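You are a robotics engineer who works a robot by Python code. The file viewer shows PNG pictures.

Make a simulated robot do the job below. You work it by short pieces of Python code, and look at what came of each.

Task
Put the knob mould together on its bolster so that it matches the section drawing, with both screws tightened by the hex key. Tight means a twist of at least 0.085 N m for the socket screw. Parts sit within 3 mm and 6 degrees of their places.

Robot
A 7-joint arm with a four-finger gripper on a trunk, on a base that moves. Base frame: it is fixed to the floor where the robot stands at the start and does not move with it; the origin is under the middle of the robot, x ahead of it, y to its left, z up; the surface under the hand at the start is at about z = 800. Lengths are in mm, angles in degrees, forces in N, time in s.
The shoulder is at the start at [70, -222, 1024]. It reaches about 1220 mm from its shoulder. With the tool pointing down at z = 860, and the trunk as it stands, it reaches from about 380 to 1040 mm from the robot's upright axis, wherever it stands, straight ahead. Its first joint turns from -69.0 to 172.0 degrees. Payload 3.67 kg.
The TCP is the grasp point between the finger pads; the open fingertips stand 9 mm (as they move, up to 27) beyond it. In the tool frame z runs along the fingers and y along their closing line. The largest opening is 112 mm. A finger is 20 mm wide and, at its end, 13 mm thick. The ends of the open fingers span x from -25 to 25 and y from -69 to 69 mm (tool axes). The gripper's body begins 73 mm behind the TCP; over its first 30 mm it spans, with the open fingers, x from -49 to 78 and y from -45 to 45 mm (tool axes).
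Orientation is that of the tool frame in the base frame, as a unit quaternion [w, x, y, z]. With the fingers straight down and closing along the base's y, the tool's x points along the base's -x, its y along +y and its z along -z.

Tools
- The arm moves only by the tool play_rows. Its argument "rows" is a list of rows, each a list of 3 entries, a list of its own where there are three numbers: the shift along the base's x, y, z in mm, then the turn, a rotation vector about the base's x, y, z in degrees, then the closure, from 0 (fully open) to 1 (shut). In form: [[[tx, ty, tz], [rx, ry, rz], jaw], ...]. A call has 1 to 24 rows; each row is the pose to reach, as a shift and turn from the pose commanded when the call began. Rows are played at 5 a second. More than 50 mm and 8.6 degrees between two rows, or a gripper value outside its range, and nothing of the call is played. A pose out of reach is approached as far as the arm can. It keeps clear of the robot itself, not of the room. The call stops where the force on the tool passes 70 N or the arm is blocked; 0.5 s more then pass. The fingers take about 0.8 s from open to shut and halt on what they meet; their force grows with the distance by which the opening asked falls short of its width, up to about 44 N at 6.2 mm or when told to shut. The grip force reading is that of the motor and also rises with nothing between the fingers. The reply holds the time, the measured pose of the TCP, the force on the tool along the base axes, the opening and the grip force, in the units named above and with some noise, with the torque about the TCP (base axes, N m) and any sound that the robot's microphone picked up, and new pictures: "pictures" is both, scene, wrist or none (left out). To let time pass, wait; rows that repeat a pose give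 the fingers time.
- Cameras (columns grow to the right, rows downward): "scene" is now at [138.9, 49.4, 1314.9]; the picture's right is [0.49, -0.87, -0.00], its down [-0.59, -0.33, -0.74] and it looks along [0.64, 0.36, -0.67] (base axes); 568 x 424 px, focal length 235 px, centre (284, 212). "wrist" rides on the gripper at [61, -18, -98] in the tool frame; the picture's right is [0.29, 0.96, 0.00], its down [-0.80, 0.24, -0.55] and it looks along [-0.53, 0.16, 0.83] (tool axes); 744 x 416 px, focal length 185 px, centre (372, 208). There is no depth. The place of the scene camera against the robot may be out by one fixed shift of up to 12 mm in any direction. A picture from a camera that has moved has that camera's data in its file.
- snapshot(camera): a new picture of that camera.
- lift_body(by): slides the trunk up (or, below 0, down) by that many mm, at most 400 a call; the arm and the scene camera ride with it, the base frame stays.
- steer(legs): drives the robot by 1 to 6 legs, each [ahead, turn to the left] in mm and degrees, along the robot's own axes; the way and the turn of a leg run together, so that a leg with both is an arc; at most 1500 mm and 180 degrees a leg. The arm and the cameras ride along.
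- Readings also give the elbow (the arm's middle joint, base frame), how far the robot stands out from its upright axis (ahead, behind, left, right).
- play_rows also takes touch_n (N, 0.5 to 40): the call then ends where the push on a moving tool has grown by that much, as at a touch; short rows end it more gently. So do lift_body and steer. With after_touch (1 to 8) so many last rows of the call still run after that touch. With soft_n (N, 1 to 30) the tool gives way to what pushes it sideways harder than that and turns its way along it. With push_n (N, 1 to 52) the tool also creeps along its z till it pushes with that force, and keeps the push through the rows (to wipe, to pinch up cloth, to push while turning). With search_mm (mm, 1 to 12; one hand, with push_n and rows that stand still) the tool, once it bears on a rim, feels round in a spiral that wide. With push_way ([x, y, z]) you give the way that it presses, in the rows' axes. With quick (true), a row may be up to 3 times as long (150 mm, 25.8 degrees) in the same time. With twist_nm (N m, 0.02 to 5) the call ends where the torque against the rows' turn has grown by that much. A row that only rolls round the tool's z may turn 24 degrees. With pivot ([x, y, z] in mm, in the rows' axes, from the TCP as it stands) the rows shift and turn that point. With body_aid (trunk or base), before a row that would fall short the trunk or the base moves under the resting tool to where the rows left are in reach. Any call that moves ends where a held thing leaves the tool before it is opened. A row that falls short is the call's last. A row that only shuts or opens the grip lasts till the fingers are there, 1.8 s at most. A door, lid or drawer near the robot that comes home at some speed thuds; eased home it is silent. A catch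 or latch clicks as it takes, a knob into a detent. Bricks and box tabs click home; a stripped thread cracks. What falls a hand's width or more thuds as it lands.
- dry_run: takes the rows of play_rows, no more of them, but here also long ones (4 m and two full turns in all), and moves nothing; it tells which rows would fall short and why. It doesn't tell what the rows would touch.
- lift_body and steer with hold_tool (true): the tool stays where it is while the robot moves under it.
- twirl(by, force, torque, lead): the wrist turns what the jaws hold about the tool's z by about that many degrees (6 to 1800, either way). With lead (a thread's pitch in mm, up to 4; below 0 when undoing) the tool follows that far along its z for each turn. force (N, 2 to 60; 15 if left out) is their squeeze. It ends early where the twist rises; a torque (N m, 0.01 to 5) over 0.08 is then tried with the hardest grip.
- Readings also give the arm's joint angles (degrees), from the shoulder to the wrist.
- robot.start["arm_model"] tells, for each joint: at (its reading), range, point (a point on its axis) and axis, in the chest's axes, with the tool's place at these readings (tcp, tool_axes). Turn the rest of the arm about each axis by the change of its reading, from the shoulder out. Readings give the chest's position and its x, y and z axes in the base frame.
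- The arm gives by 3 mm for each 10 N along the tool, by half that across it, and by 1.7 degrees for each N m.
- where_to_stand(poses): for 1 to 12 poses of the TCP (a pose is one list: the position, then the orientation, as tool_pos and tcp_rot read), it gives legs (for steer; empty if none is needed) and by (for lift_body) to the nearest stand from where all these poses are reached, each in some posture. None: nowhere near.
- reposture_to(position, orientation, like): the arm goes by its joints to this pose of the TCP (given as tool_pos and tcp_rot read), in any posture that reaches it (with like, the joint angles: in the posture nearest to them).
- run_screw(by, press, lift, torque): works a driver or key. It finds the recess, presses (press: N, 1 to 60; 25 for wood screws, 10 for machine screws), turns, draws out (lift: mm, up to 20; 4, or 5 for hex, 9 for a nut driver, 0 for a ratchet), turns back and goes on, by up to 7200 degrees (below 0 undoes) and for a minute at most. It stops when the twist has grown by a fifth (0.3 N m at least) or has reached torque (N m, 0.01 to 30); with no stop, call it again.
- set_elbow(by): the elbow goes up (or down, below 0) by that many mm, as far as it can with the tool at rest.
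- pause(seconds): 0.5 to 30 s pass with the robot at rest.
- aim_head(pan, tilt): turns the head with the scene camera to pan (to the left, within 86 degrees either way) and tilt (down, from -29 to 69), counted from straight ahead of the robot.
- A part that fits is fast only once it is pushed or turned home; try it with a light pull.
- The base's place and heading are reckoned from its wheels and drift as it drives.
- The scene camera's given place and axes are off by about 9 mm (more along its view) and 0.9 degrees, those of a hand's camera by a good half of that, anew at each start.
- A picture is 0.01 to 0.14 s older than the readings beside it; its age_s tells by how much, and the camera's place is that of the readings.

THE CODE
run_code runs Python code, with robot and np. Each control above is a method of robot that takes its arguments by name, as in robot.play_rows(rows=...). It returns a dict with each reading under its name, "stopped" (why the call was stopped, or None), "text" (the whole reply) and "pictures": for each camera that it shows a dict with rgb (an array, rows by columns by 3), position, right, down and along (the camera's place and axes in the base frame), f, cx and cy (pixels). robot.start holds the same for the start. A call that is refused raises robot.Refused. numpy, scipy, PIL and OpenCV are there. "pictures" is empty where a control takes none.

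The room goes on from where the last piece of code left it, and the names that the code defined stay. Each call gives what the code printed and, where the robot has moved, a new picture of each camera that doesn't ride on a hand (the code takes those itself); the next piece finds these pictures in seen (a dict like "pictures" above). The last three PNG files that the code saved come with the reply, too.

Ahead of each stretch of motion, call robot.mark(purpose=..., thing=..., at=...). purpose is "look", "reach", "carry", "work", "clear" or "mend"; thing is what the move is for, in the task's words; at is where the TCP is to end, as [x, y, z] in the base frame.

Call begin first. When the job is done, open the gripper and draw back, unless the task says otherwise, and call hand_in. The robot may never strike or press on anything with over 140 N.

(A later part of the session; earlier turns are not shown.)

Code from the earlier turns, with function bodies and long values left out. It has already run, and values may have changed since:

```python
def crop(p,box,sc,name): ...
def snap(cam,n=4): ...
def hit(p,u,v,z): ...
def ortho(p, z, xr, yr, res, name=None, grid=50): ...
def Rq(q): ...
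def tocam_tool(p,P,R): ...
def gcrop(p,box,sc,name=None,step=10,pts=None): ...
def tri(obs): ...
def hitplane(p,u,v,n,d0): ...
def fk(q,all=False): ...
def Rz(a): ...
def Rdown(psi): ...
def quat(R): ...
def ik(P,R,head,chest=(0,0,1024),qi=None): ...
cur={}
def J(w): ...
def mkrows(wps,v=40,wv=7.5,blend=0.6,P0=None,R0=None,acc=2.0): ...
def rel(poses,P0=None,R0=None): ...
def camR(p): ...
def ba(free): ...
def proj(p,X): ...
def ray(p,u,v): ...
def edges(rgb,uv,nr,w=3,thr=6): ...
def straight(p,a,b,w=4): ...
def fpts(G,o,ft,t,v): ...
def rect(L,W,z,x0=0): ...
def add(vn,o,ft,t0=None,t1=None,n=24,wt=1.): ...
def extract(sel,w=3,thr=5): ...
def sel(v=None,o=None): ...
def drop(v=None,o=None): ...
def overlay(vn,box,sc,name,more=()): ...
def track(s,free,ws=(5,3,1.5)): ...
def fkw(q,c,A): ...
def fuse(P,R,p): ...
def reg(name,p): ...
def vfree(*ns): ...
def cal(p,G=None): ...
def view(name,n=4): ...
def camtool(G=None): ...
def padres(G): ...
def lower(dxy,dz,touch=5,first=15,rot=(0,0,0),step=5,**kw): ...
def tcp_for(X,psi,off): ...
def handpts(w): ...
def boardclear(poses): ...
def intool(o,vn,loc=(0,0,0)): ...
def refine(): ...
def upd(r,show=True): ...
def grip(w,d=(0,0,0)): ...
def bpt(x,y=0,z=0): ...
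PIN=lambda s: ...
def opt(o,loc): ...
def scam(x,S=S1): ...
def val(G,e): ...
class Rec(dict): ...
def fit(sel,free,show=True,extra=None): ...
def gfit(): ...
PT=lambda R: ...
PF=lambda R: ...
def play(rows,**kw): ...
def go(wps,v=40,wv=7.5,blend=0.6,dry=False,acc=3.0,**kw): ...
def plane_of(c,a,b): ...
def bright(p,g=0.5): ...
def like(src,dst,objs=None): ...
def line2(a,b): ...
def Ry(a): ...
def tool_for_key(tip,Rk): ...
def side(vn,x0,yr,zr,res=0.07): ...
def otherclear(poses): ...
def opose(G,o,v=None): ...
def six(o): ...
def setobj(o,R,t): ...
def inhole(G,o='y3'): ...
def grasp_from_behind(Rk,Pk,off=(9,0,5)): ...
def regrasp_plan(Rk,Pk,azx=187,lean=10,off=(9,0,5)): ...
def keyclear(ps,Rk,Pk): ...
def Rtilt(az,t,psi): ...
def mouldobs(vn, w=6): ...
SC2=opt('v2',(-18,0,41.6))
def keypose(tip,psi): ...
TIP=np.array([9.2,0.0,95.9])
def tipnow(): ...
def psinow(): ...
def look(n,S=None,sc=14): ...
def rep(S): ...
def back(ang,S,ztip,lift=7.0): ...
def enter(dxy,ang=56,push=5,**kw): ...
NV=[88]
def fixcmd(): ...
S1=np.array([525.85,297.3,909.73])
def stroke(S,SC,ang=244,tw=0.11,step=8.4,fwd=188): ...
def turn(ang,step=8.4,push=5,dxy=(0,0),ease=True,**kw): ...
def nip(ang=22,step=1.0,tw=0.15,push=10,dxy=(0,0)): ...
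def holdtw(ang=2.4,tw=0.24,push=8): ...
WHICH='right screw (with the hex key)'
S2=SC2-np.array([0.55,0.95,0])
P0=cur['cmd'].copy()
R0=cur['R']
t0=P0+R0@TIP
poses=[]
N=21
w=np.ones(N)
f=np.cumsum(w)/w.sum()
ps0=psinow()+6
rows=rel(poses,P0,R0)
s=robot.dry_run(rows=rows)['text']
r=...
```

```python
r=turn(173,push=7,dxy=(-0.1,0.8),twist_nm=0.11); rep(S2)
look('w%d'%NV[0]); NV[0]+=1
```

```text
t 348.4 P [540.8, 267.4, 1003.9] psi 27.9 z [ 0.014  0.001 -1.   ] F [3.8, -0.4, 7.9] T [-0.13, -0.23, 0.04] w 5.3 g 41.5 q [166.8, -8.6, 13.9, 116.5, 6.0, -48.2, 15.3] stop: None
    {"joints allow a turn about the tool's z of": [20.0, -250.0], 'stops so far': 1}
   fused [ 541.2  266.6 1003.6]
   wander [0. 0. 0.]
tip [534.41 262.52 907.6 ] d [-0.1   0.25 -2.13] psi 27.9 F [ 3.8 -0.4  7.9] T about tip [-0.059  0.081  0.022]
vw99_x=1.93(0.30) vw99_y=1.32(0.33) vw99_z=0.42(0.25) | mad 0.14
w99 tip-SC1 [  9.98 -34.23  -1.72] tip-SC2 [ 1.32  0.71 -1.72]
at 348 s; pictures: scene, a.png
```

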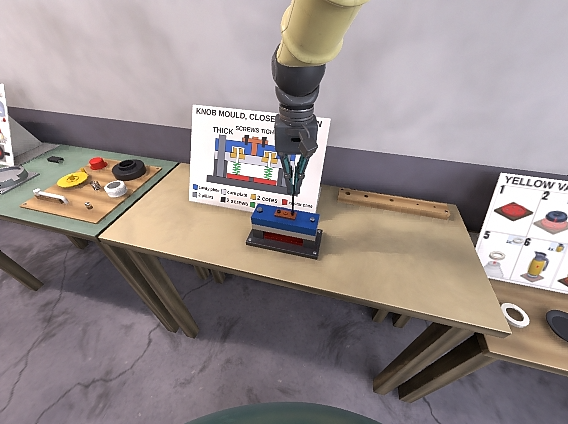

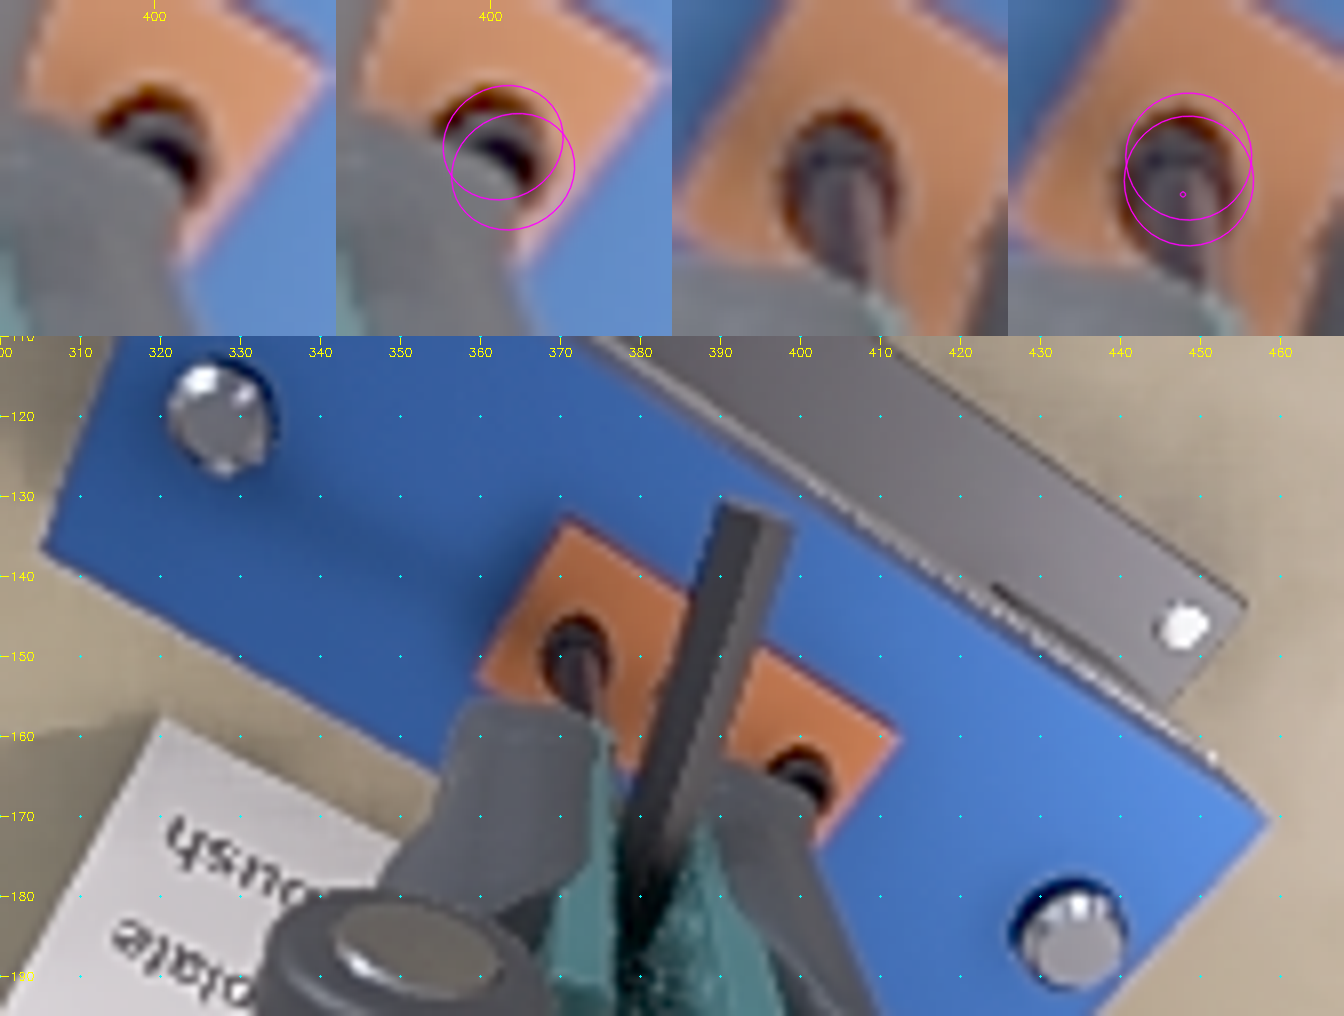

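```python
rows=[[[1.3*min(1,(i+1)/2),-0.15,0.0],[0.0,0.0,float(a)],1.0] for i,a in enumerate([1,3,5,7,8])]
r=play(rows,pivot=(cur['R']@TIP).round(2).tolist(),push_n=8); rep(S2)
look('w%d'%NV[0]); NV[0]+=1
s=snap('scene',24); SB=s; crop(bright(s,0.7),(268,195,304,225),28,'c.png')
```

```text
t 349.7 P [541.0, 267.9, 1003.8] psi 35.4 z [ 0.007  0.004 -1.   ] F [-0.4, -1.5, 7.6] T [-0.14, 0.05, 0.0] w 5.3 g 42.2 q [166.1, -6.6, 15.2, 116.3, 3.3, -48.3, 10.4] stop: None
    {"joints allow a turn about the tool's z of": [20.0, -240.0], 'stops so far': 1}
   fused [ 541.6  267.6 1004.2]
   wander [0. 0. 0.]
tip [534.69 262.7  908.21] d [ 0.18  0.44 -1.52] psi 35.4 F [-0.4 -1.5  7.6] T about tip [ 0.041 -0.041 -0.008]
vw100_x=1.18(0.31) vw100_y=0.46(0.31) vw100_z=-0.57(0.30) | mad 0.19
w100 tip-SC1 [  9.43 -34.83  -2.1 ] tip-SC2 [ 0.77  0.11 -2.1 ]
at 350 s; pictures: scene, a.png, c.png
```

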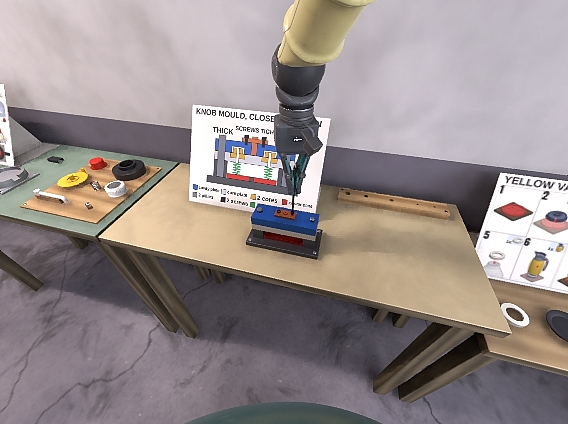

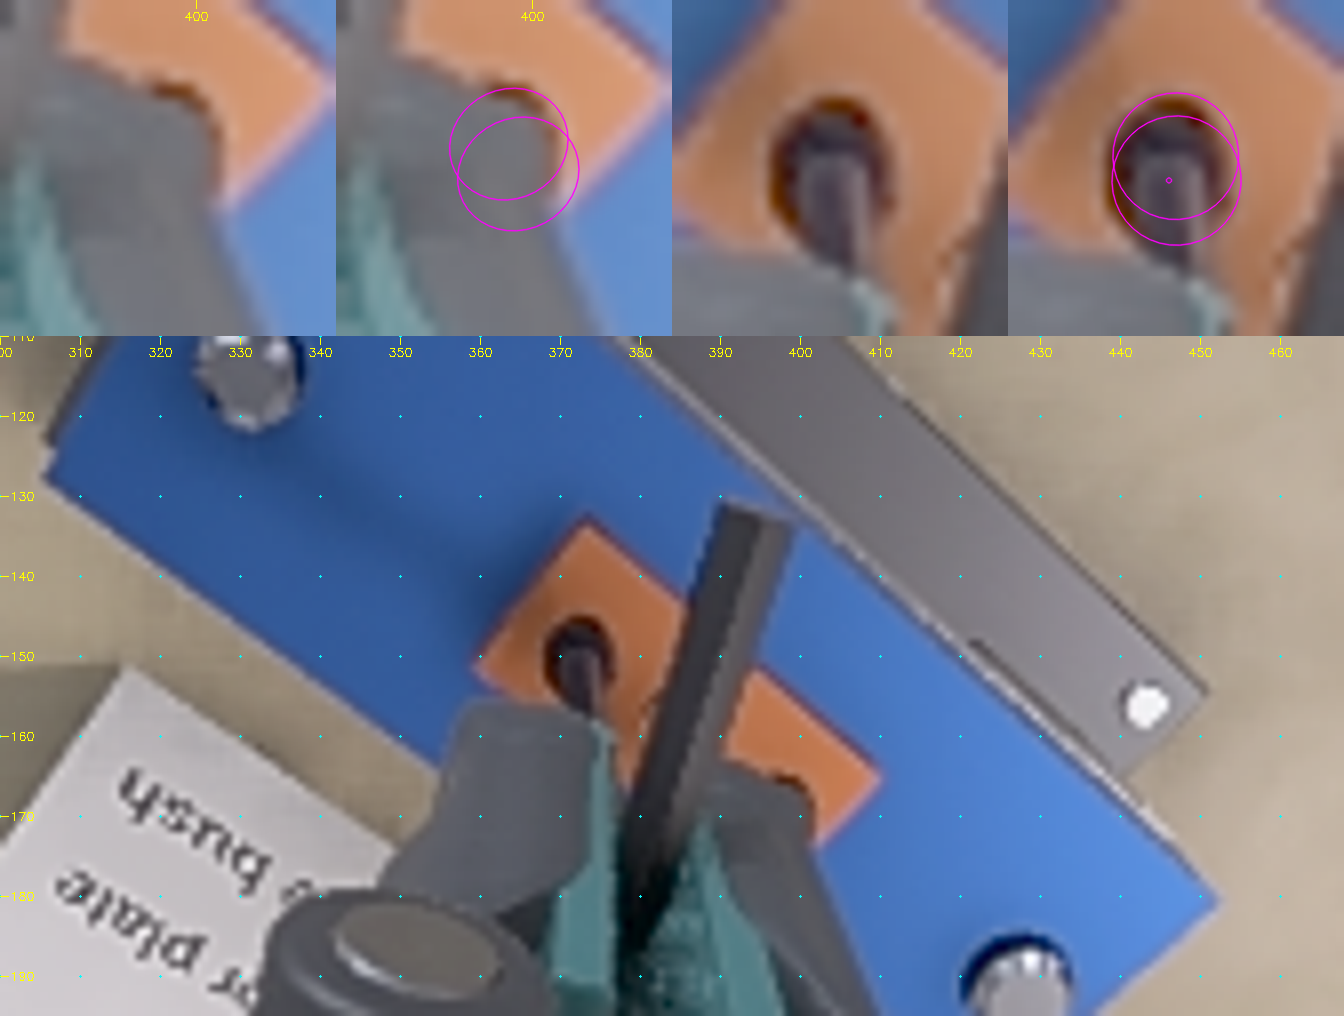

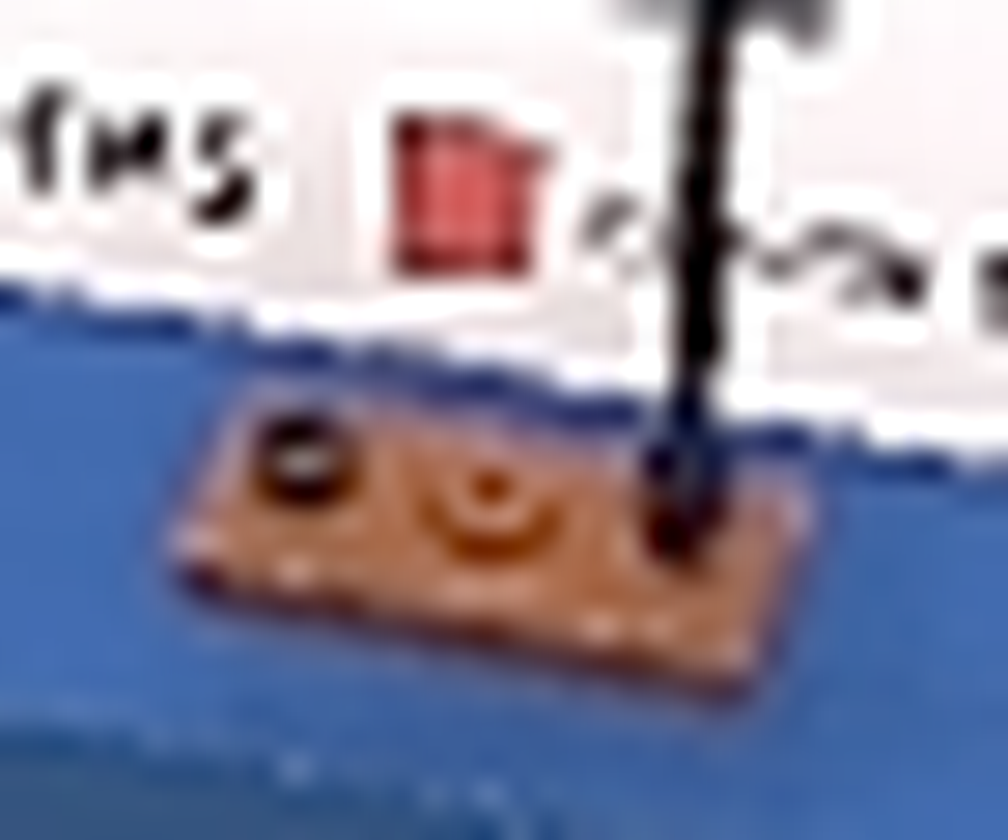

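```python
zb=tipnow()[2]; fixcmd()
r=back(211,S2,911.0,lift=7.5)
tip=look('w%d'%NV[0]); NV[0]+=1
e1=(tip-SC2)[:2]; e2=(tipnow()-S2)[:2]; print(e1,e2); e=(0.6*e1+0.4*e2) if np.linalg.norm(e1-e2)<1.5 else e2
robot.mark(purpose='work',thing=WHICH,at=keypose(np.r_[S2[:2],904.5],26)[0].round(1).tolist())
r=enter(-0.7*e,ang=43,push=4,twist_nm=0.12); rep(S2)
if not r['stopped'] and tipnow()[2]<906.6:
    r=turn(177,twist_nm=0.11); rep(S2)
look('w%d'%NV[0]); NV[0]+=1
```

```text
15 every row is in reach
t 353.2 P [531.3, 253.4, 1007.1] psi -113.4 z [-0.003 -0.009 -1.   ] F [-0.2, -0.2, 0.1] T [0.01, -0.02, 0.0] w 5.3 g 41.8 q [140.7, 32.0, 55.5, 118.0, -52.6, -71.5, -148.6] stop: None
    {"joints allow a turn about the tool's z of": [240.0, -30.0], 'stops so far': 1}
   fused [ 531.4  253.6 1006.9]
   wander [ 0.2 -0.8 -0. ]
vw101_x=-0.30(0.32) vw101_y=1.48(0.35) vw101_z=-0.78(0.77) | mad 0.11
w101 tip-SC1 [  7.96 -35.44   0.44] tip-SC2 [-0.7  -0.49  0.44]
[-0.70185102 -0.49392871] [ 0.16466032 -1.16628874]
t 355.8 P [526.8, 258.4, 1002.5] psi -156.6 z [-0.003 -0.005 -1.   ] F [-0.3, -0.9, 5.0] T [-0.01, 0.03, 0.02] w 5.3 g 41.9 q [147.3, 26.5, 46.9, 118.2, -46.3, -64.2, -110.8] stop: None
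    {"joints allow a turn about the tool's z of": [190.0, -70.0], 'stops so far': 1}
   fused [ 526.8  258.7 1002.2]
   wander [0. 0. 0.]
tip [534.75 261.96 906.2 ] d [ 0.24 -0.3  -3.53] psi -156.6 F [-0.3 -0.9  5. ] T about tip [0.06  0.041 0.026]
t 360.8 P [543.0, 265.2, 1000.5] psi 26.3 z [ 0.005  0.005 -1.   ] F [-1.1, 0.6, 6.6] T [-0.04, 0.12, 0.0] w 5.3 g 41.7 q [166.6, -9.2, 13.1, 116.6, 7.8, -48.1, 15.0] stop: None
    {"joints allow a turn about the tool's z of": [10.0, -250.0], 'stops so far': 1}
   fused [ 543.9  265.2 1001.1]
   wander [0. 0. 0.]
tip [536.06 261.69 905.11] d [ 1.55 -0.58 -4.62] psi 26.4 F [-1.1  0.6  6.6] T about tip [-0.074 -0.037  0.009]
vw102_x=0.12(0.30) vw102_y=1.39(0.31) vw102_z=-0.27(0.23) | mad 0.20
w102 tip-SC1 [  9.71 -34.88  -4.89] tip-SC2 [ 1.04  0.07 -4.89]
at 361 s; pictures: scene, a.png
```

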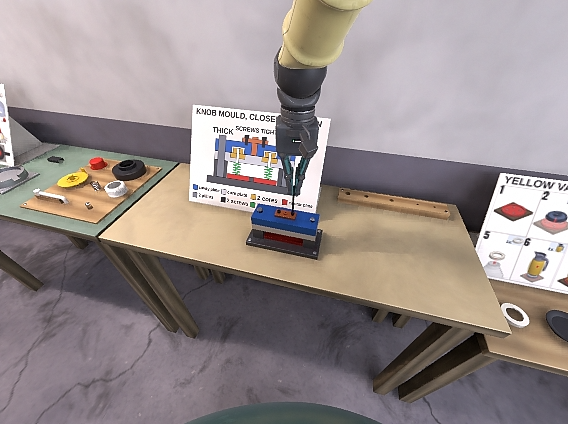

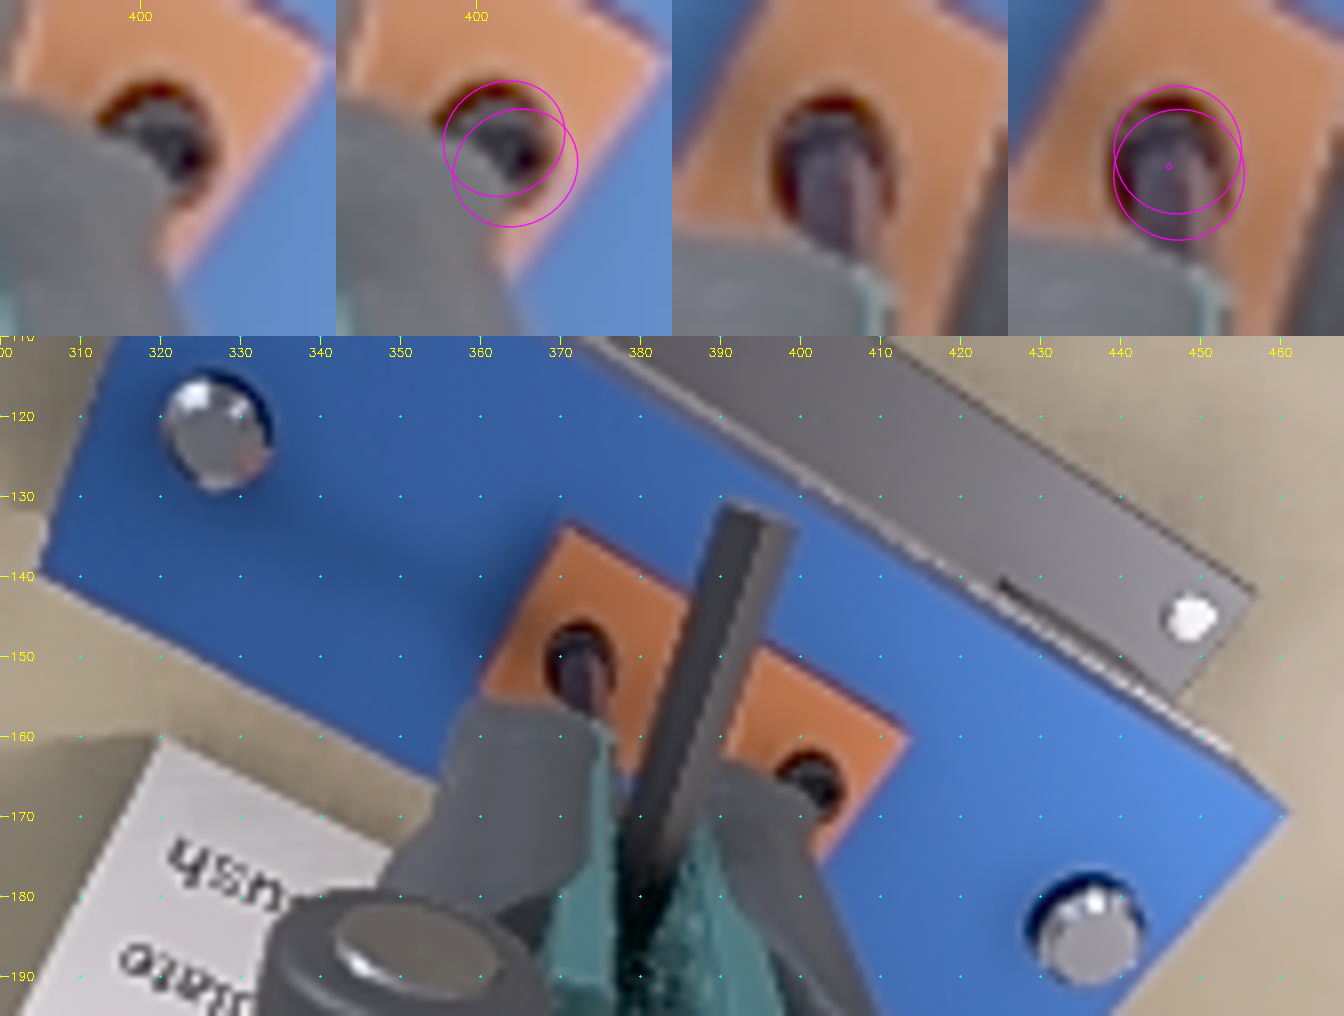

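```python
S2=np.array([534.8,262.1,909.73])
def stroke(S,SC,ang=243,tw=0.11,step=8.4,end=27):
    zb=tipnow()[2]; fixcmd()
    r=back(ang,S,zb+5.0,lift=9.5)
    if r is None: return None
    tip=look('w%d'%NV[0]); NV[0]+=1
    e1=(tip-SC)[:2]; e2=(tipnow()-S)[:2]; e=(0.6*e1+0.4*e2) if np.linalg.norm(e1-e2)<1.5 else e2
    print('corr',e1.round(2),e2.round(2))
    robot.mark(purpose='work',thing=WHICH,at=keypose(np.r_[S[:2],zb-0.7],end)[0].round(1).tolist())
    r=enter(-0.7*e,twist_nm=tw); rep(S)
    if not r['stopped'] and tipnow()[2]<zb+2.3:
        r=turn(psinow()%360-end,step,push=6,dxy=np.clip(0.25*cur['F'][:2],-.6,.6),twist_nm=tw); rep(S); r['ok']=not r['stopped'] and tipnow()[2]<zb+0.7
    else: r['ok']=False
    look('w%d'%NV[0]); NV[0]+=1
    return r
for k in range(2):
    r=stroke(S2,SC2)
    if r is None or not r['ok']: break
```

```text
17 every row is in reach
t 364.5 P [532.7, 252.6, 1006.6] psi -90.2 z [ 0.001 -0.013 -1.   ] F [-0.2, 0.1, -0.5] T [-0.03, 0.01, 0.0] w 5.3 g 41.9 q [138.0, 33.6, 58.8, 118.0, -54.9, -74.0, -170.1] stop: None
    {"joints allow a turn about the tool's z of": [260.0, -10.0], 'stops so far': 1}
   fused [ 532.8  253.3 1006.6]
   wander [-1.6 -0.2  0.5]
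vw103_x=-0.27(0.32) vw103_y=1.05(0.33) vw103_z=-0.78(0.54) | mad 0.16
w103 tip-SC1 [  6.19 -35.75   0.09] tip-SC2 [-2.47 -0.81  0.09]
corr [-2.47 -0.81] [-1.9  -0.83]
t 367.5 P [526.2, 257.7, 1000.2] psi -146.2 z [ 0.002 -0.006 -1.   ] F [1.1, 1.2, 4.6] T [0.07, -0.11, -0.01] w 5.3 g 41.9 q [146.7, 27.3, 47.8, 118.6, -47.5, -64.8, -120.2] stop: None
    {"joints allow a turn about the tool's z of": [190.0, -60.0], 'stops so far': 1}
   fused [ 526.6  257.6 1000.4]
   wander [0. 0. 0.]
tip [534.35 262.15 904.46] d [-0.45  0.05 -5.27] psi -146.2 F [1.1 1.2 4.6] T about tip [-0.066  0.031 -0.014]
t 372.7 P [542.1, 263.9, 999.9] psi 26.6 z [ 0.007  0.012 -1.   ] F [0.1, -0.2, 4.4] T [0.0, 0.07, -0.02] w 5.3 g 41.6 q [167.0, -10.0, 12.4, 116.9, 9.4, -47.7, 13.2] stop: None
    {"joints allow a turn about the tool's z of": [10.0, -250.0], 'stops so far': 1}
   fused [542.5 264.5 999.8]
   wander [0. 0. 0.]
tip [535.1  261.59 903.76] d [ 0.3  -0.51 -5.97] psi 26.6 F [ 0.1 -0.2  4.4] T about tip [ 0.032  0.047 -0.022]
vw104_x=1.39(0.30) vw104_y=1.80(0.31) vw104_z=0.13(0.24) | mad 0.26
w104 tip-SC1 [ 10.05 -34.51  -5.85] tip-SC2 [ 1.39  0.43 -5.85]
17 every row is in reach
t 376.5 P [534.2, 255.8, 1005.2] psi -90.0 z [ 0.004 -0.01  -1.   ] F [0.3, 0.7, 0.2] T [0.0, 0.03, 0.02] w 5.3 g 42.1 q [136.9, 33.8, 59.9, 117.8, -55.9, -74.5, -169.5] stop: None
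    {"joints allow a turn about the tool's z of": [260.0, -10.0], 'stops so far': 1}
   fused [ 534.   256.7 1005.9]
   wander [-0.1  2.5  1.1]
vw105_x=0.08(0.32) vw105_y=0.75(0.32) vw105_z=-0.83(0.52) | mad 0.13
w105 tip-SC1 [  8.13 -32.35  -0.65] tip-SC2 [-0.53  2.59 -0.65]
corr [-0.53  2.59] [-0.33  2.89]
t 379.7 P [527.6, 258.0, 1000.2] psi -146.2 z [-0.006 -0.008 -1.   ] F [-0.4, 0.4, 4.3] T [-0.01, 0.04, 0.04] w 5.3 g 41.7 q [145.4, 28.1, 49.0, 118.2, -48.1, -66.0, -119.5] stop: None
    {"joints allow a turn about the tool's z of": [200.0, -60.0], 'stops so far': 1}
   fused [ 527.4  257.2 1001. ]
   wander [0. 0. 0.]
tip [534.38 261.4  905.03] d [-0.42 -0.7  -4.7 ] psi -146.2 F [-0.4  0.4  4.3] T about tip [-0.067  0.032  0.036]
t 385.0 P [542.2, 264.7, 1000.7] psi 26.7 z [ 0.006  0.016 -1.   ] F [1.2, 2.4, 3.9] T [0.22, -0.04, 0.01] w 5.3 g 42.1 q [166.6, -8.7, 13.3, 116.9, 7.5, -47.4, 14.8] stop: None
    {"joints allow a turn about the tool's z of": [10.0, -250.0], 'stops so far': 1}
   fused [ 542.5  264.8 1000.4]
   wander [0. 0. 0.]
tip [534.87 262.2  904.35] d [ 0.07  0.1  -5.38] psi 26.7 F [1.2 2.4 3.9] T about tip [-0.     0.046  0.025]
vw106_x=1.57(0.30) vw106_y=1.22(0.31) vw106_z=-1.19(0.24) | mad 0.28
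w106 tip-SC1 [ 10.01 -34.56  -6.57] tip-SC2 [ 1.35  0.38 -6.57]
at 385 s; pictures: scene, a.png
```

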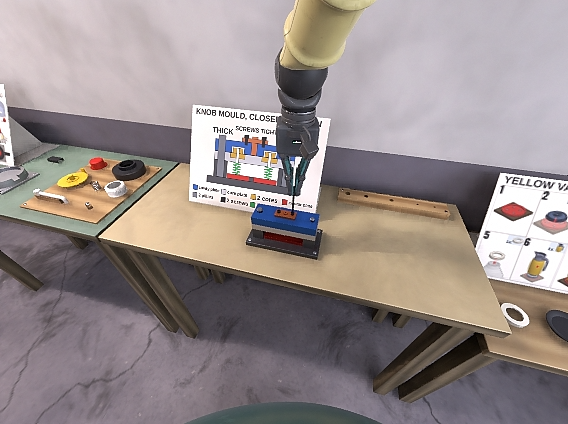

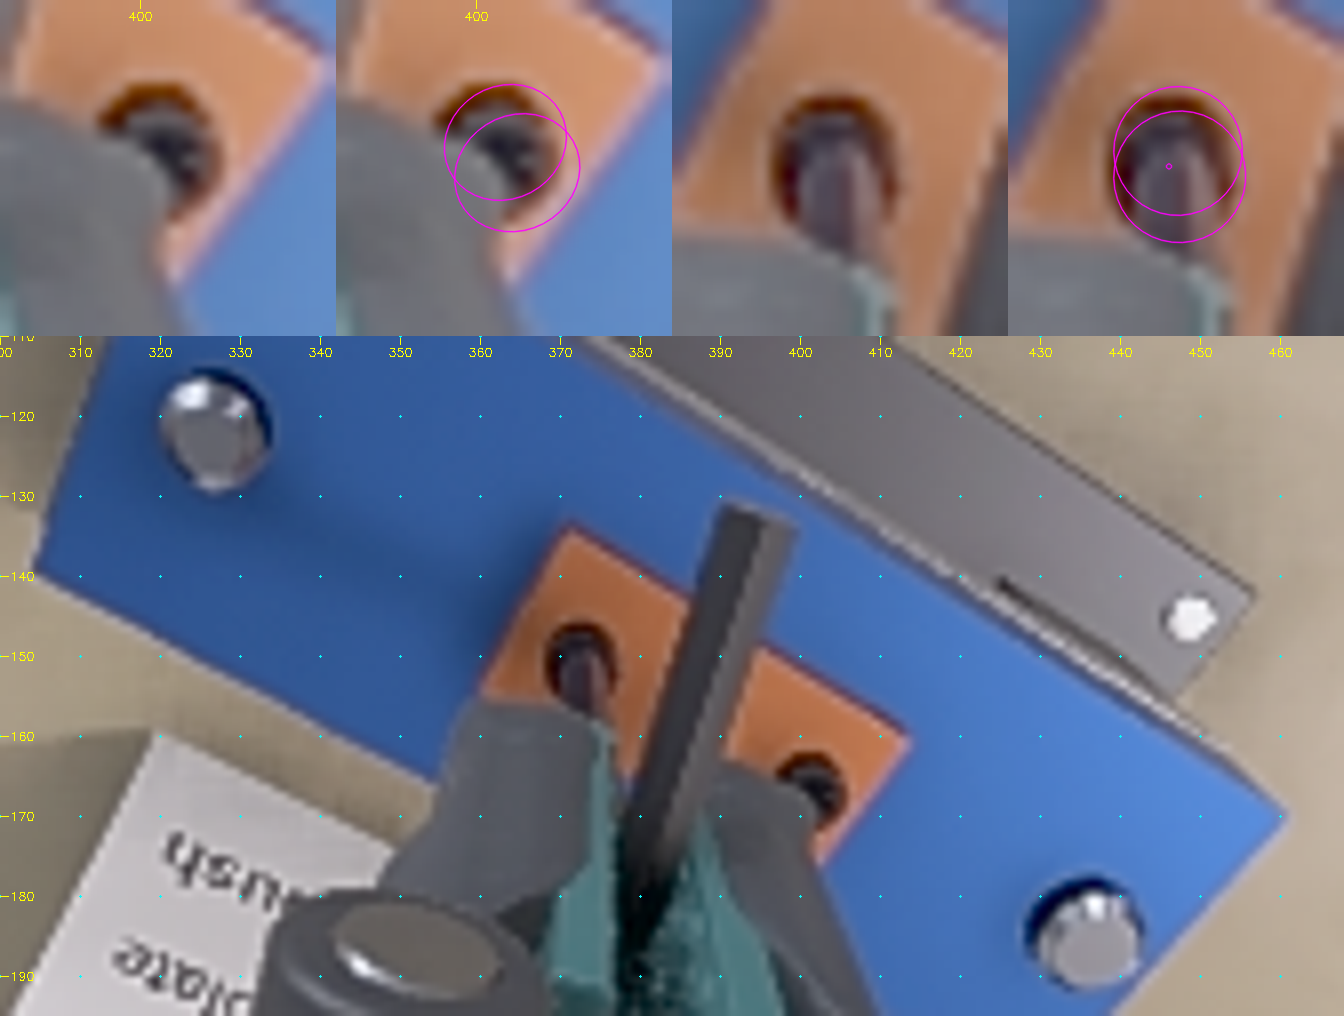

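```python
for k in range(2):
    r=stroke(S2,SC2,tw=0.12)
    if r is None or not r['ok']: break
print(r['text'])
```

```text
17 every row is in reach
t 388.9 P [533.4, 255.4, 1004.4] psi -89.8 z [ 0.001 -0.013 -1.   ] F [0.3, 0.2, 0.3] T [-0.03, 0.04, 0.0] w 5.3 g 42.1 q [137.7, 33.3, 58.8, 117.8, -55.2, -73.9, -170.4] stop: None
    {"joints allow a turn about the tool's z of": [260.0, -10.0], 'stops so far': 1}
   fused [ 533.8  255.4 1004.1]
   wander [ 0.2  1.3 -1.3]
vw107_x=0.18(0.32) vw107_y=1.84(0.32) vw107_z=-0.88(0.52) | mad 0.14
w107 tip-SC1 [  7.78 -32.73  -2.51] tip-SC2 [-0.89  2.21 -2.51]
corr [-0.89  2.21] [-0.8   1.36]
t 392.0 P [528.8, 258.8, 1000.0] psi -146.2 z [-0.012 -0.008 -1.   ] F [-0.6, -0.4, 5.0] T [0.03, 0.1, 0.0] w 5.3 g 41.6 q [146.2, 27.4, 47.9, 118.1, -47.0, -65.3, -120.6] stop: None
    {"joints allow a turn about the tool's z of": [200.0, -60.0], 'stops so far': 1}
   fused [ 528.2  257.8 1000.2]
   wander [0. 0. 0.]
tip [534.64 262.17 904.14] d [-0.16  0.07 -5.59] psi -146.2 F [-0.6 -0.4  5. ] T about tip [ 0.047  0.075 -0.   ]
t 397.3 P [541.5, 265.4, 999.1] psi 27.2 z [ 0.012  0.003 -1.   ] F [2.6, 0.1, 4.4] T [-0.09, -0.2, 0.03] w 5.3 g 41.9 q [167.0, -10.4, 12.6, 116.8, 9.0, -47.8, 13.2] stop: None
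    {"joints allow a turn about the tool's z of": [10.0, -250.0], 'stops so far': 1}
   fused [541.8 266.  999. ]
   wander [0. 0. 0.]
tip [534.73 262.06 902.95] d [-0.07 -0.04 -6.78] psi 27.2 F [2.6 0.1 4.4] T about tip [-0.082  0.019  0.021]
vw108_x=1.24(0.30) vw108_y=0.99(0.30) vw108_z=0.06(0.23) | mad 0.14
w108 tip-SC1 [  9.53 -34.87  -6.74] tip-SC2 [ 0.87  0.07 -6.74]
17 every row is in reach
t 401.1 P [535.3, 253.2, 1003.6] psi -89.7 z [-0.006 -0.009 -1.   ] F [0.3, 0.3, -0.3] T [0.0, 0.01, -0.03] w 5.3 g 41.5 q [136.9, 34.1, 59.6, 117.9, -55.7, -74.5, -170.3] stop: None
    {"joints allow a turn about the tool's z of": [270.0, -10.0], 'stops so far': 1}
   fused [ 535.2  253.2 1003.6]
   wander [ 0.1 -0.9 -0.3]
vw109_x=0.52(0.32) vw109_y=1.38(0.33) vw109_z=-0.61(0.52) | mad 0.15
w109 tip-SC1 [  8.87 -35.09  -2.68] tip-SC2 [ 0.2  -0.15 -2.68]
corr [ 0.2  -0.15] [-0.07 -0.53]
t 404.2 P [528.3, 256.5, 998.9] psi -145.8 z [-0.002 -0.001 -1.   ] F [-0.6, 1.4, 4.7] T [0.23, -0.07, 0.03] w 5.3 g 41.9 q [145.7, 28.1, 48.8, 118.6, -48.5, -65.4, -119.8] stop: None
    {"joints allow a turn about the tool's z of": [200.0, -60.0], 'stops so far': 1}
   fused [527.7 256.8 999.3]
   wander [0. 0. 0.]
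tip [535.16 261.83 903.36] d [ 0.36 -0.27 -6.37] psi -145.9 F [-0.6  1.4  4.7] T about tip [ 0.072 -0.092  0.017]
t 409.4 P [542.9, 266.4, 998.1] psi 27.0 z [ 0.001  0.002 -1.   ] F [-0.4, 0.3, 6.0] T [-0.02, 0.11, -0.04] w 5.3 g 41.8 q [166.4, -9.2, 13.1, 116.5, 7.6, -48.1, 14.5] stop: None
    {"joints allow a turn about the tool's z of": [10.0, -250.0], 'stops so far': 1}
   fused [543.  266.2 998.3]
   wander [0. 0. 0.]
tip [535.01 262.32 902.39] d [ 0.21  0.22 -7.34] psi 27.0 F [-0.4  0.3  6. ] T about tip [-0.025  0.024 -0.036]
vw110_x=1.20(0.29) vw110_y=0.83(0.30) vw110_z=0.04(0.23) | mad 0.13
w110 tip-SC1 [  9.79 -34.82  -7.31] tip-SC2 [ 1.13  0.12 -7.31]
time: 409.4
tool_pos: [542.9, 266.4, 998.1]
tcp_rot: [0.001, -0.233, 0.972, 0.001]
wrist_force: [-0.4, 0.3, 6.0]
torque: [-0.02, 0.11, -0.04]
grip_width: 5.3
grasp_force: 41.8
joint angles: [166.4, -9.2, 13.1, 116.5, 7.6, -48.1, 14.5]
elbow: [259.8, 6.2, 1514.9]
joints allow a turn about the tool's z of: [10.0, -250.0]
trunk travel left (down, up): [-471.0, 369.0]
robot x, y, heading: [-4.0, 1.1, 31.6]
stands out: [662.0, 280.0, 300.0, 300.0]
chest position: [-1.2, 1.0, 1023.4]
chest axes: [[0.851, 0.5252, 0.0], [-0.5252, 0.851, -0.0005], [-0.0002, 0.0004, 1.0]]
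head pan, tilt: [-3.0, 42.4]
stops so far: 1
at 409 s; pictures: scene, a.png
```

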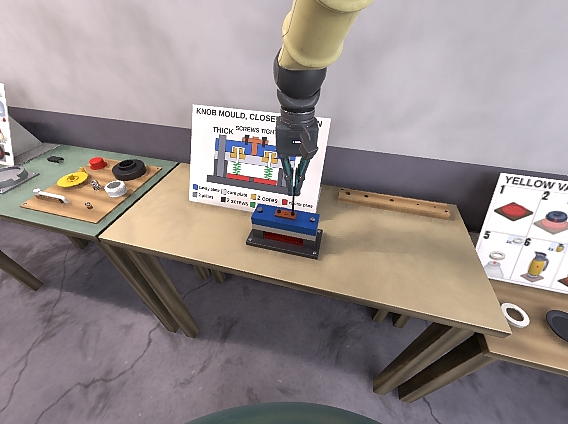

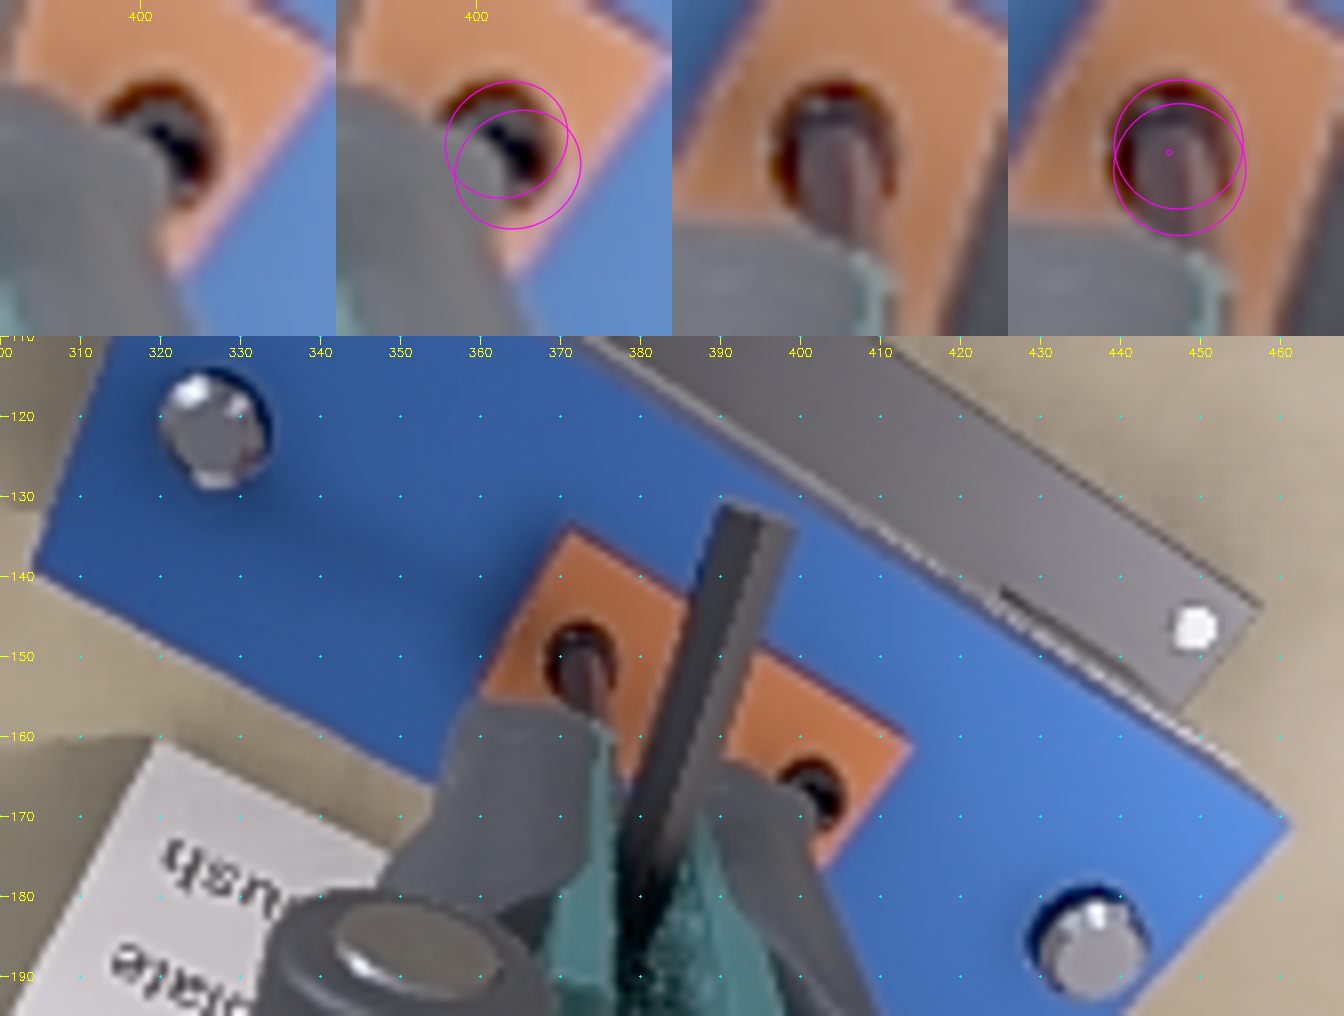

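```python
r=stroke(S2,SC2,tw=0.12,step=7.6)
print(r['text'])
```

```text
17 every row is in reach
t 413.2 P [534.4, 252.2, 1002.3] psi -89.9 z [ 0.007 -0.01  -1.   ] F [0.1, 0.0, 0.4] T [-0.01, -0.01, 0.0] w 5.3 g 42.1 q [138.0, 33.5, 58.4, 118.2, -55.5, -73.5, -170.2] stop: None
    {"joints allow a turn about the tool's z of": [260.0, -10.0], 'stops so far': 1}
   fused [ 534.8  252.6 1002.5]
   wander [ 0.2 -0.6 -0.8]
vw111_x=-0.13(0.32) vw111_y=1.02(0.32) vw111_z=-0.79(0.51) | mad 0.12
w111 tip-SC1 [  8.86 -36.27  -3.98] tip-SC2 [ 0.2  -1.33 -3.98]
corr [ 0.2  -1.33] [ 0.62 -1.32]
t 416.2 P [527.5, 257.7, 997.5] psi -145.9 z [-0.002 -0.007 -1.   ] F [-1.1, 0.4, 4.3] T [0.1, 0.02, 0.04] w 5.3 g 41.9 q [146.4, 27.3, 47.7, 118.4, -47.4, -64.8, -120.5] stop: None
    {"joints allow a turn about the tool's z of": [200.0, -60.0], 'stops so far': 1}
   fused [527.  257.6 997.7]
   wander [0. 0. 0.]
tip [534.37 261.99 901.78] d [-0.43 -0.11 -7.95] psi -145.9 F [-1.1  0.4  4.3] T about tip [ 0.043 -0.054  0.032]
Traceback (most recent call last):
  File "code130", line 2, in <module>
    r=stroke(S2,SC2,tw=0.12,step=7.6)
  File "code128", line 13, in stroke
    r=turn(psinow()%360-end,step,push=6,dxy=np.clip(0.25*cur['F'][:2],-.6,.6),twist_nm=tw); rep(S); r['ok']=not r['stopped'] and tipnow()[2]<zb+0.7
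  File "code119", line 8, in turn
    return play(rows,pivot=(cur['R']@TIP).round(2).tolist(),**kw)
  File "code50", line 4, in play
    r=robot.play_rows(rows=rows,**kw); upd(r); cur['jaw']=rows[-1][2]; refine()
Refused: the rows must be a list of 1 to 24 entries
at 416 s; pictures: scene, a.png
```

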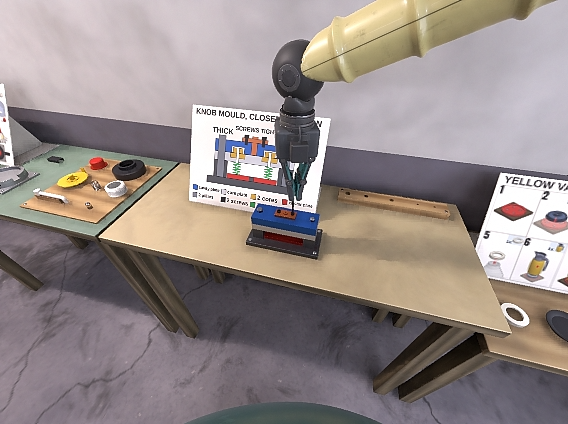

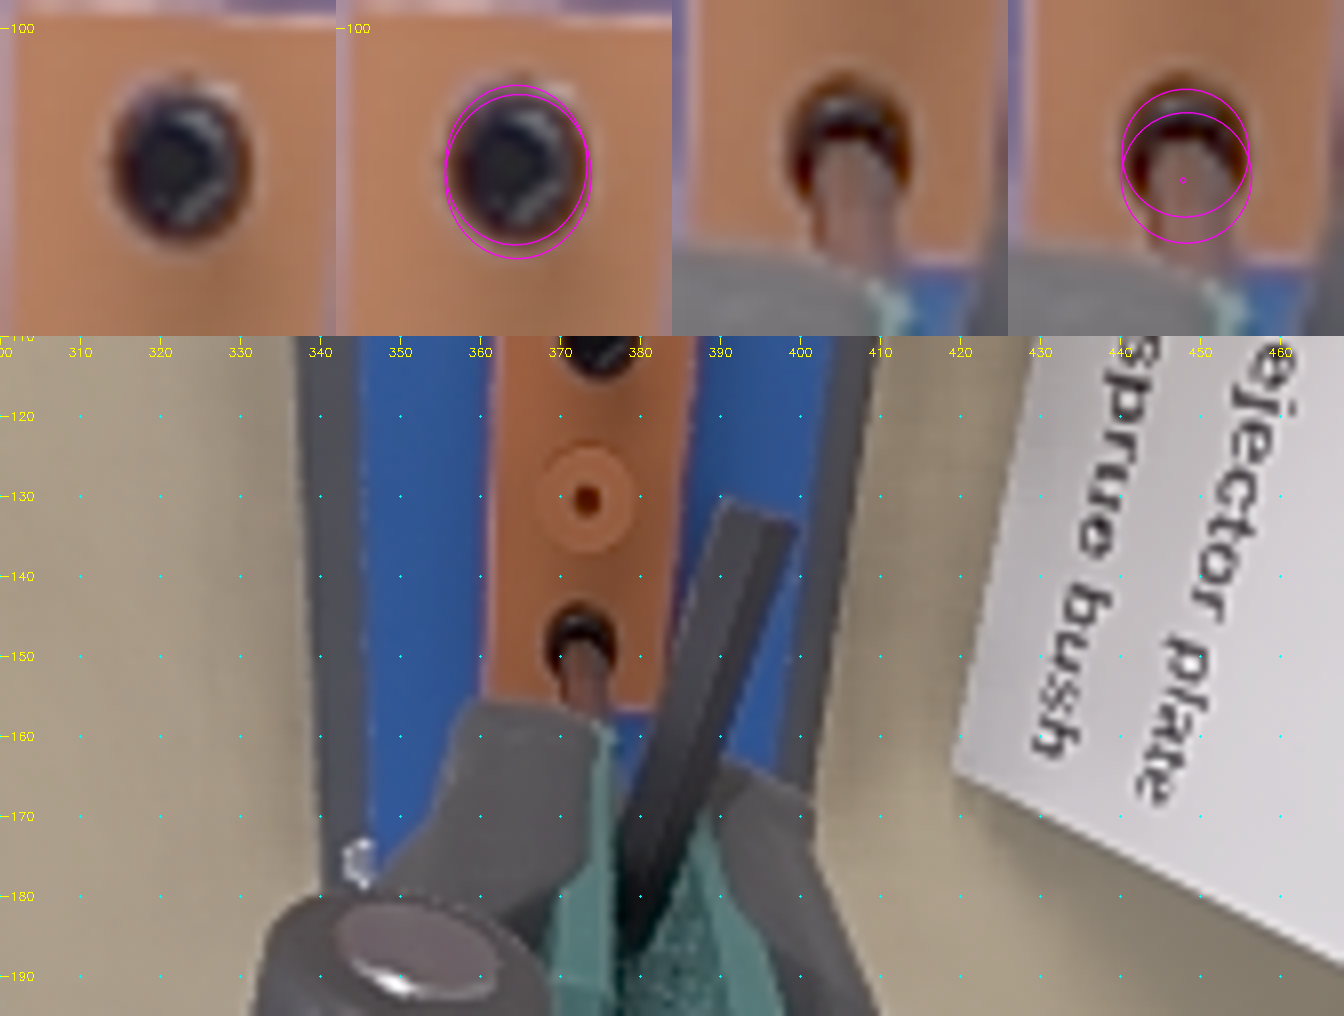

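```python
r=turn(165,7.2,push=6,twist_nm=0.12); rep(S2); print(r['text'])
```

```text
t 421.7 P [542.0, 266.8, 998.4] psi 52.2 z [-0.008  0.016 -1.   ] F [-0.1, 0.9, 1.2] T [0.08, 0.01, -0.01] w 5.3 g 42.1 q [164.9, -3.9, 16.7, 116.6, 0.3, -47.5, -3.6] stop: stopped in row 24: the torque grew by the amount asked; the commanded pose is now the measured one
    {"joints allow a turn about the tool's z of": [40.0, -220.0], 'stops so far': 1}
   fused [542.  267.5 998.2]
   wander [0. 0. 0.]
tip [535.62 261.89 902.26] d [ 0.82 -0.21 -7.47] psi 52.2 F [-0.1  0.9  1.2] T about tip [ 0.    -0.007 -0.004]
time: 421.7
tool_pos: [542.0, 266.8, 998.4]
tcp_rot: [0.0, -0.44, 0.898, 0.009]
wrist_force: [-0.1, 0.9, 1.2]
torque: [0.08, 0.01, -0.01]
grip_width: 5.3
grasp_force: 42.1
joint angles: [164.9, -3.9, 16.7, 116.6, 0.3, -47.5, -3.6]
elbow: [295.4, -26.0, 1513.3]
joints allow a turn about the tool's z of: [40.0, -220.0]
trunk travel left (down, up): [-471.0, 369.0]
robot x, y, heading: [-4.0, 1.1, 31.6]
stands out: [666.0, 280.0, 300.0, 300.0]
chest position: [-0.7, -0.9, 1022.8]
chest axes: [[0.8509, 0.5253, -0.0001], [-0.5253, 0.8509, 0.0005], [0.0003, -0.0003, 1.0]]
head pan, tilt: [-3.0, 42.4]
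stops so far: 1
stopped in row 24: the torque grew by the amount asked; the commanded pose is now the measured one
at 422 s; pictures: scene
```

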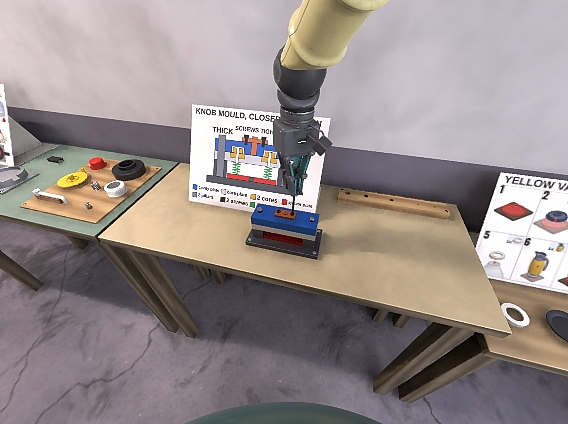

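```python
robot.mark(purpose='work',thing=WHICH,at=cur['P'].round(1).tolist())
A=[0,1,2,3,4,4.8,4.8,4.8,4.8]
r=play([[[0.0,0.0,0.0],[0.0,0.0,-float(a)],1.0] for a in A],pivot=(cur['R']@TIP).round(2).tolist(),push_n=8,twist_nm=0.24); rep(S2); print(r['text'])
look('w%d'%NV[0]); NV[0]+=1
```

```text
t 424.7 P [542.0, 267.3, 998.4] psi 47.6 z [-0.007  0.01  -1.   ] F [0.0, -1.2, 8.4] T [-0.13, 0.1, 0.13] w 5.3 g 41.9 q [165.2, -5.2, 16.0, 116.4, 2.0, -47.8, -0.5] stop: None
    {'mean force': [0.0, 0.55, 7.56], "joints allow a turn about the tool's z of": [30.0, -230.0], 'stops so far': 1}
   fused [541.9 267.9 998.2]
   wander [0. 0. 0.]
tip [535.17 262.12 902.29] d [ 0.37  0.02 -7.44] psi 47.7 F [ 0.  -1.2  8.4] T about tip [0.034 0.043 0.122]
time: 424.7
tool_pos: [542.0, 267.3, 998.4]
tcp_rot: [-0.001, -0.404, 0.915, 0.006]
wrist_force: [0.0, -1.2, 8.4]
mean force: [0.0, 0.55, 7.56]
torque: [-0.13, 0.1, 0.13]
grip_width: 5.3
grasp_force: 41.9
joint angles: [165.2, -5.2, 16.0, 116.4, 2.0, -47.8, -0.5]
elbow: [289.8, -17.1, 1514.2]
joints allow a turn about the tool's z of: [30.0, -230.0]
trunk travel left (down, up): [-471.0, 369.0]
robot x, y, heading: [-4.0, 1.1, 31.6]
stands out: [666.0, 280.0, 300.0, 300.0]
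chest position: [-1.2, -0.7, 1022.9]
chest axes: [[0.8509, 0.5253, 0.0002], [-0.5253, 0.8509, 0.0], [-0.0002, -0.0001, 1.0]]
head pan, tilt: [-3.0, 42.4]
stops so far: 1
vw112_x=-0.24(0.29) vw112_y=1.60(0.29) vw112_z=-0.06(0.65) | mad 0.10
w112 tip-SC1 [  8.54 -34.36  -7.51] tip-SC2 [-0.12  0.58 -7.51]
at 425 s; pictures: scene, a.png
```

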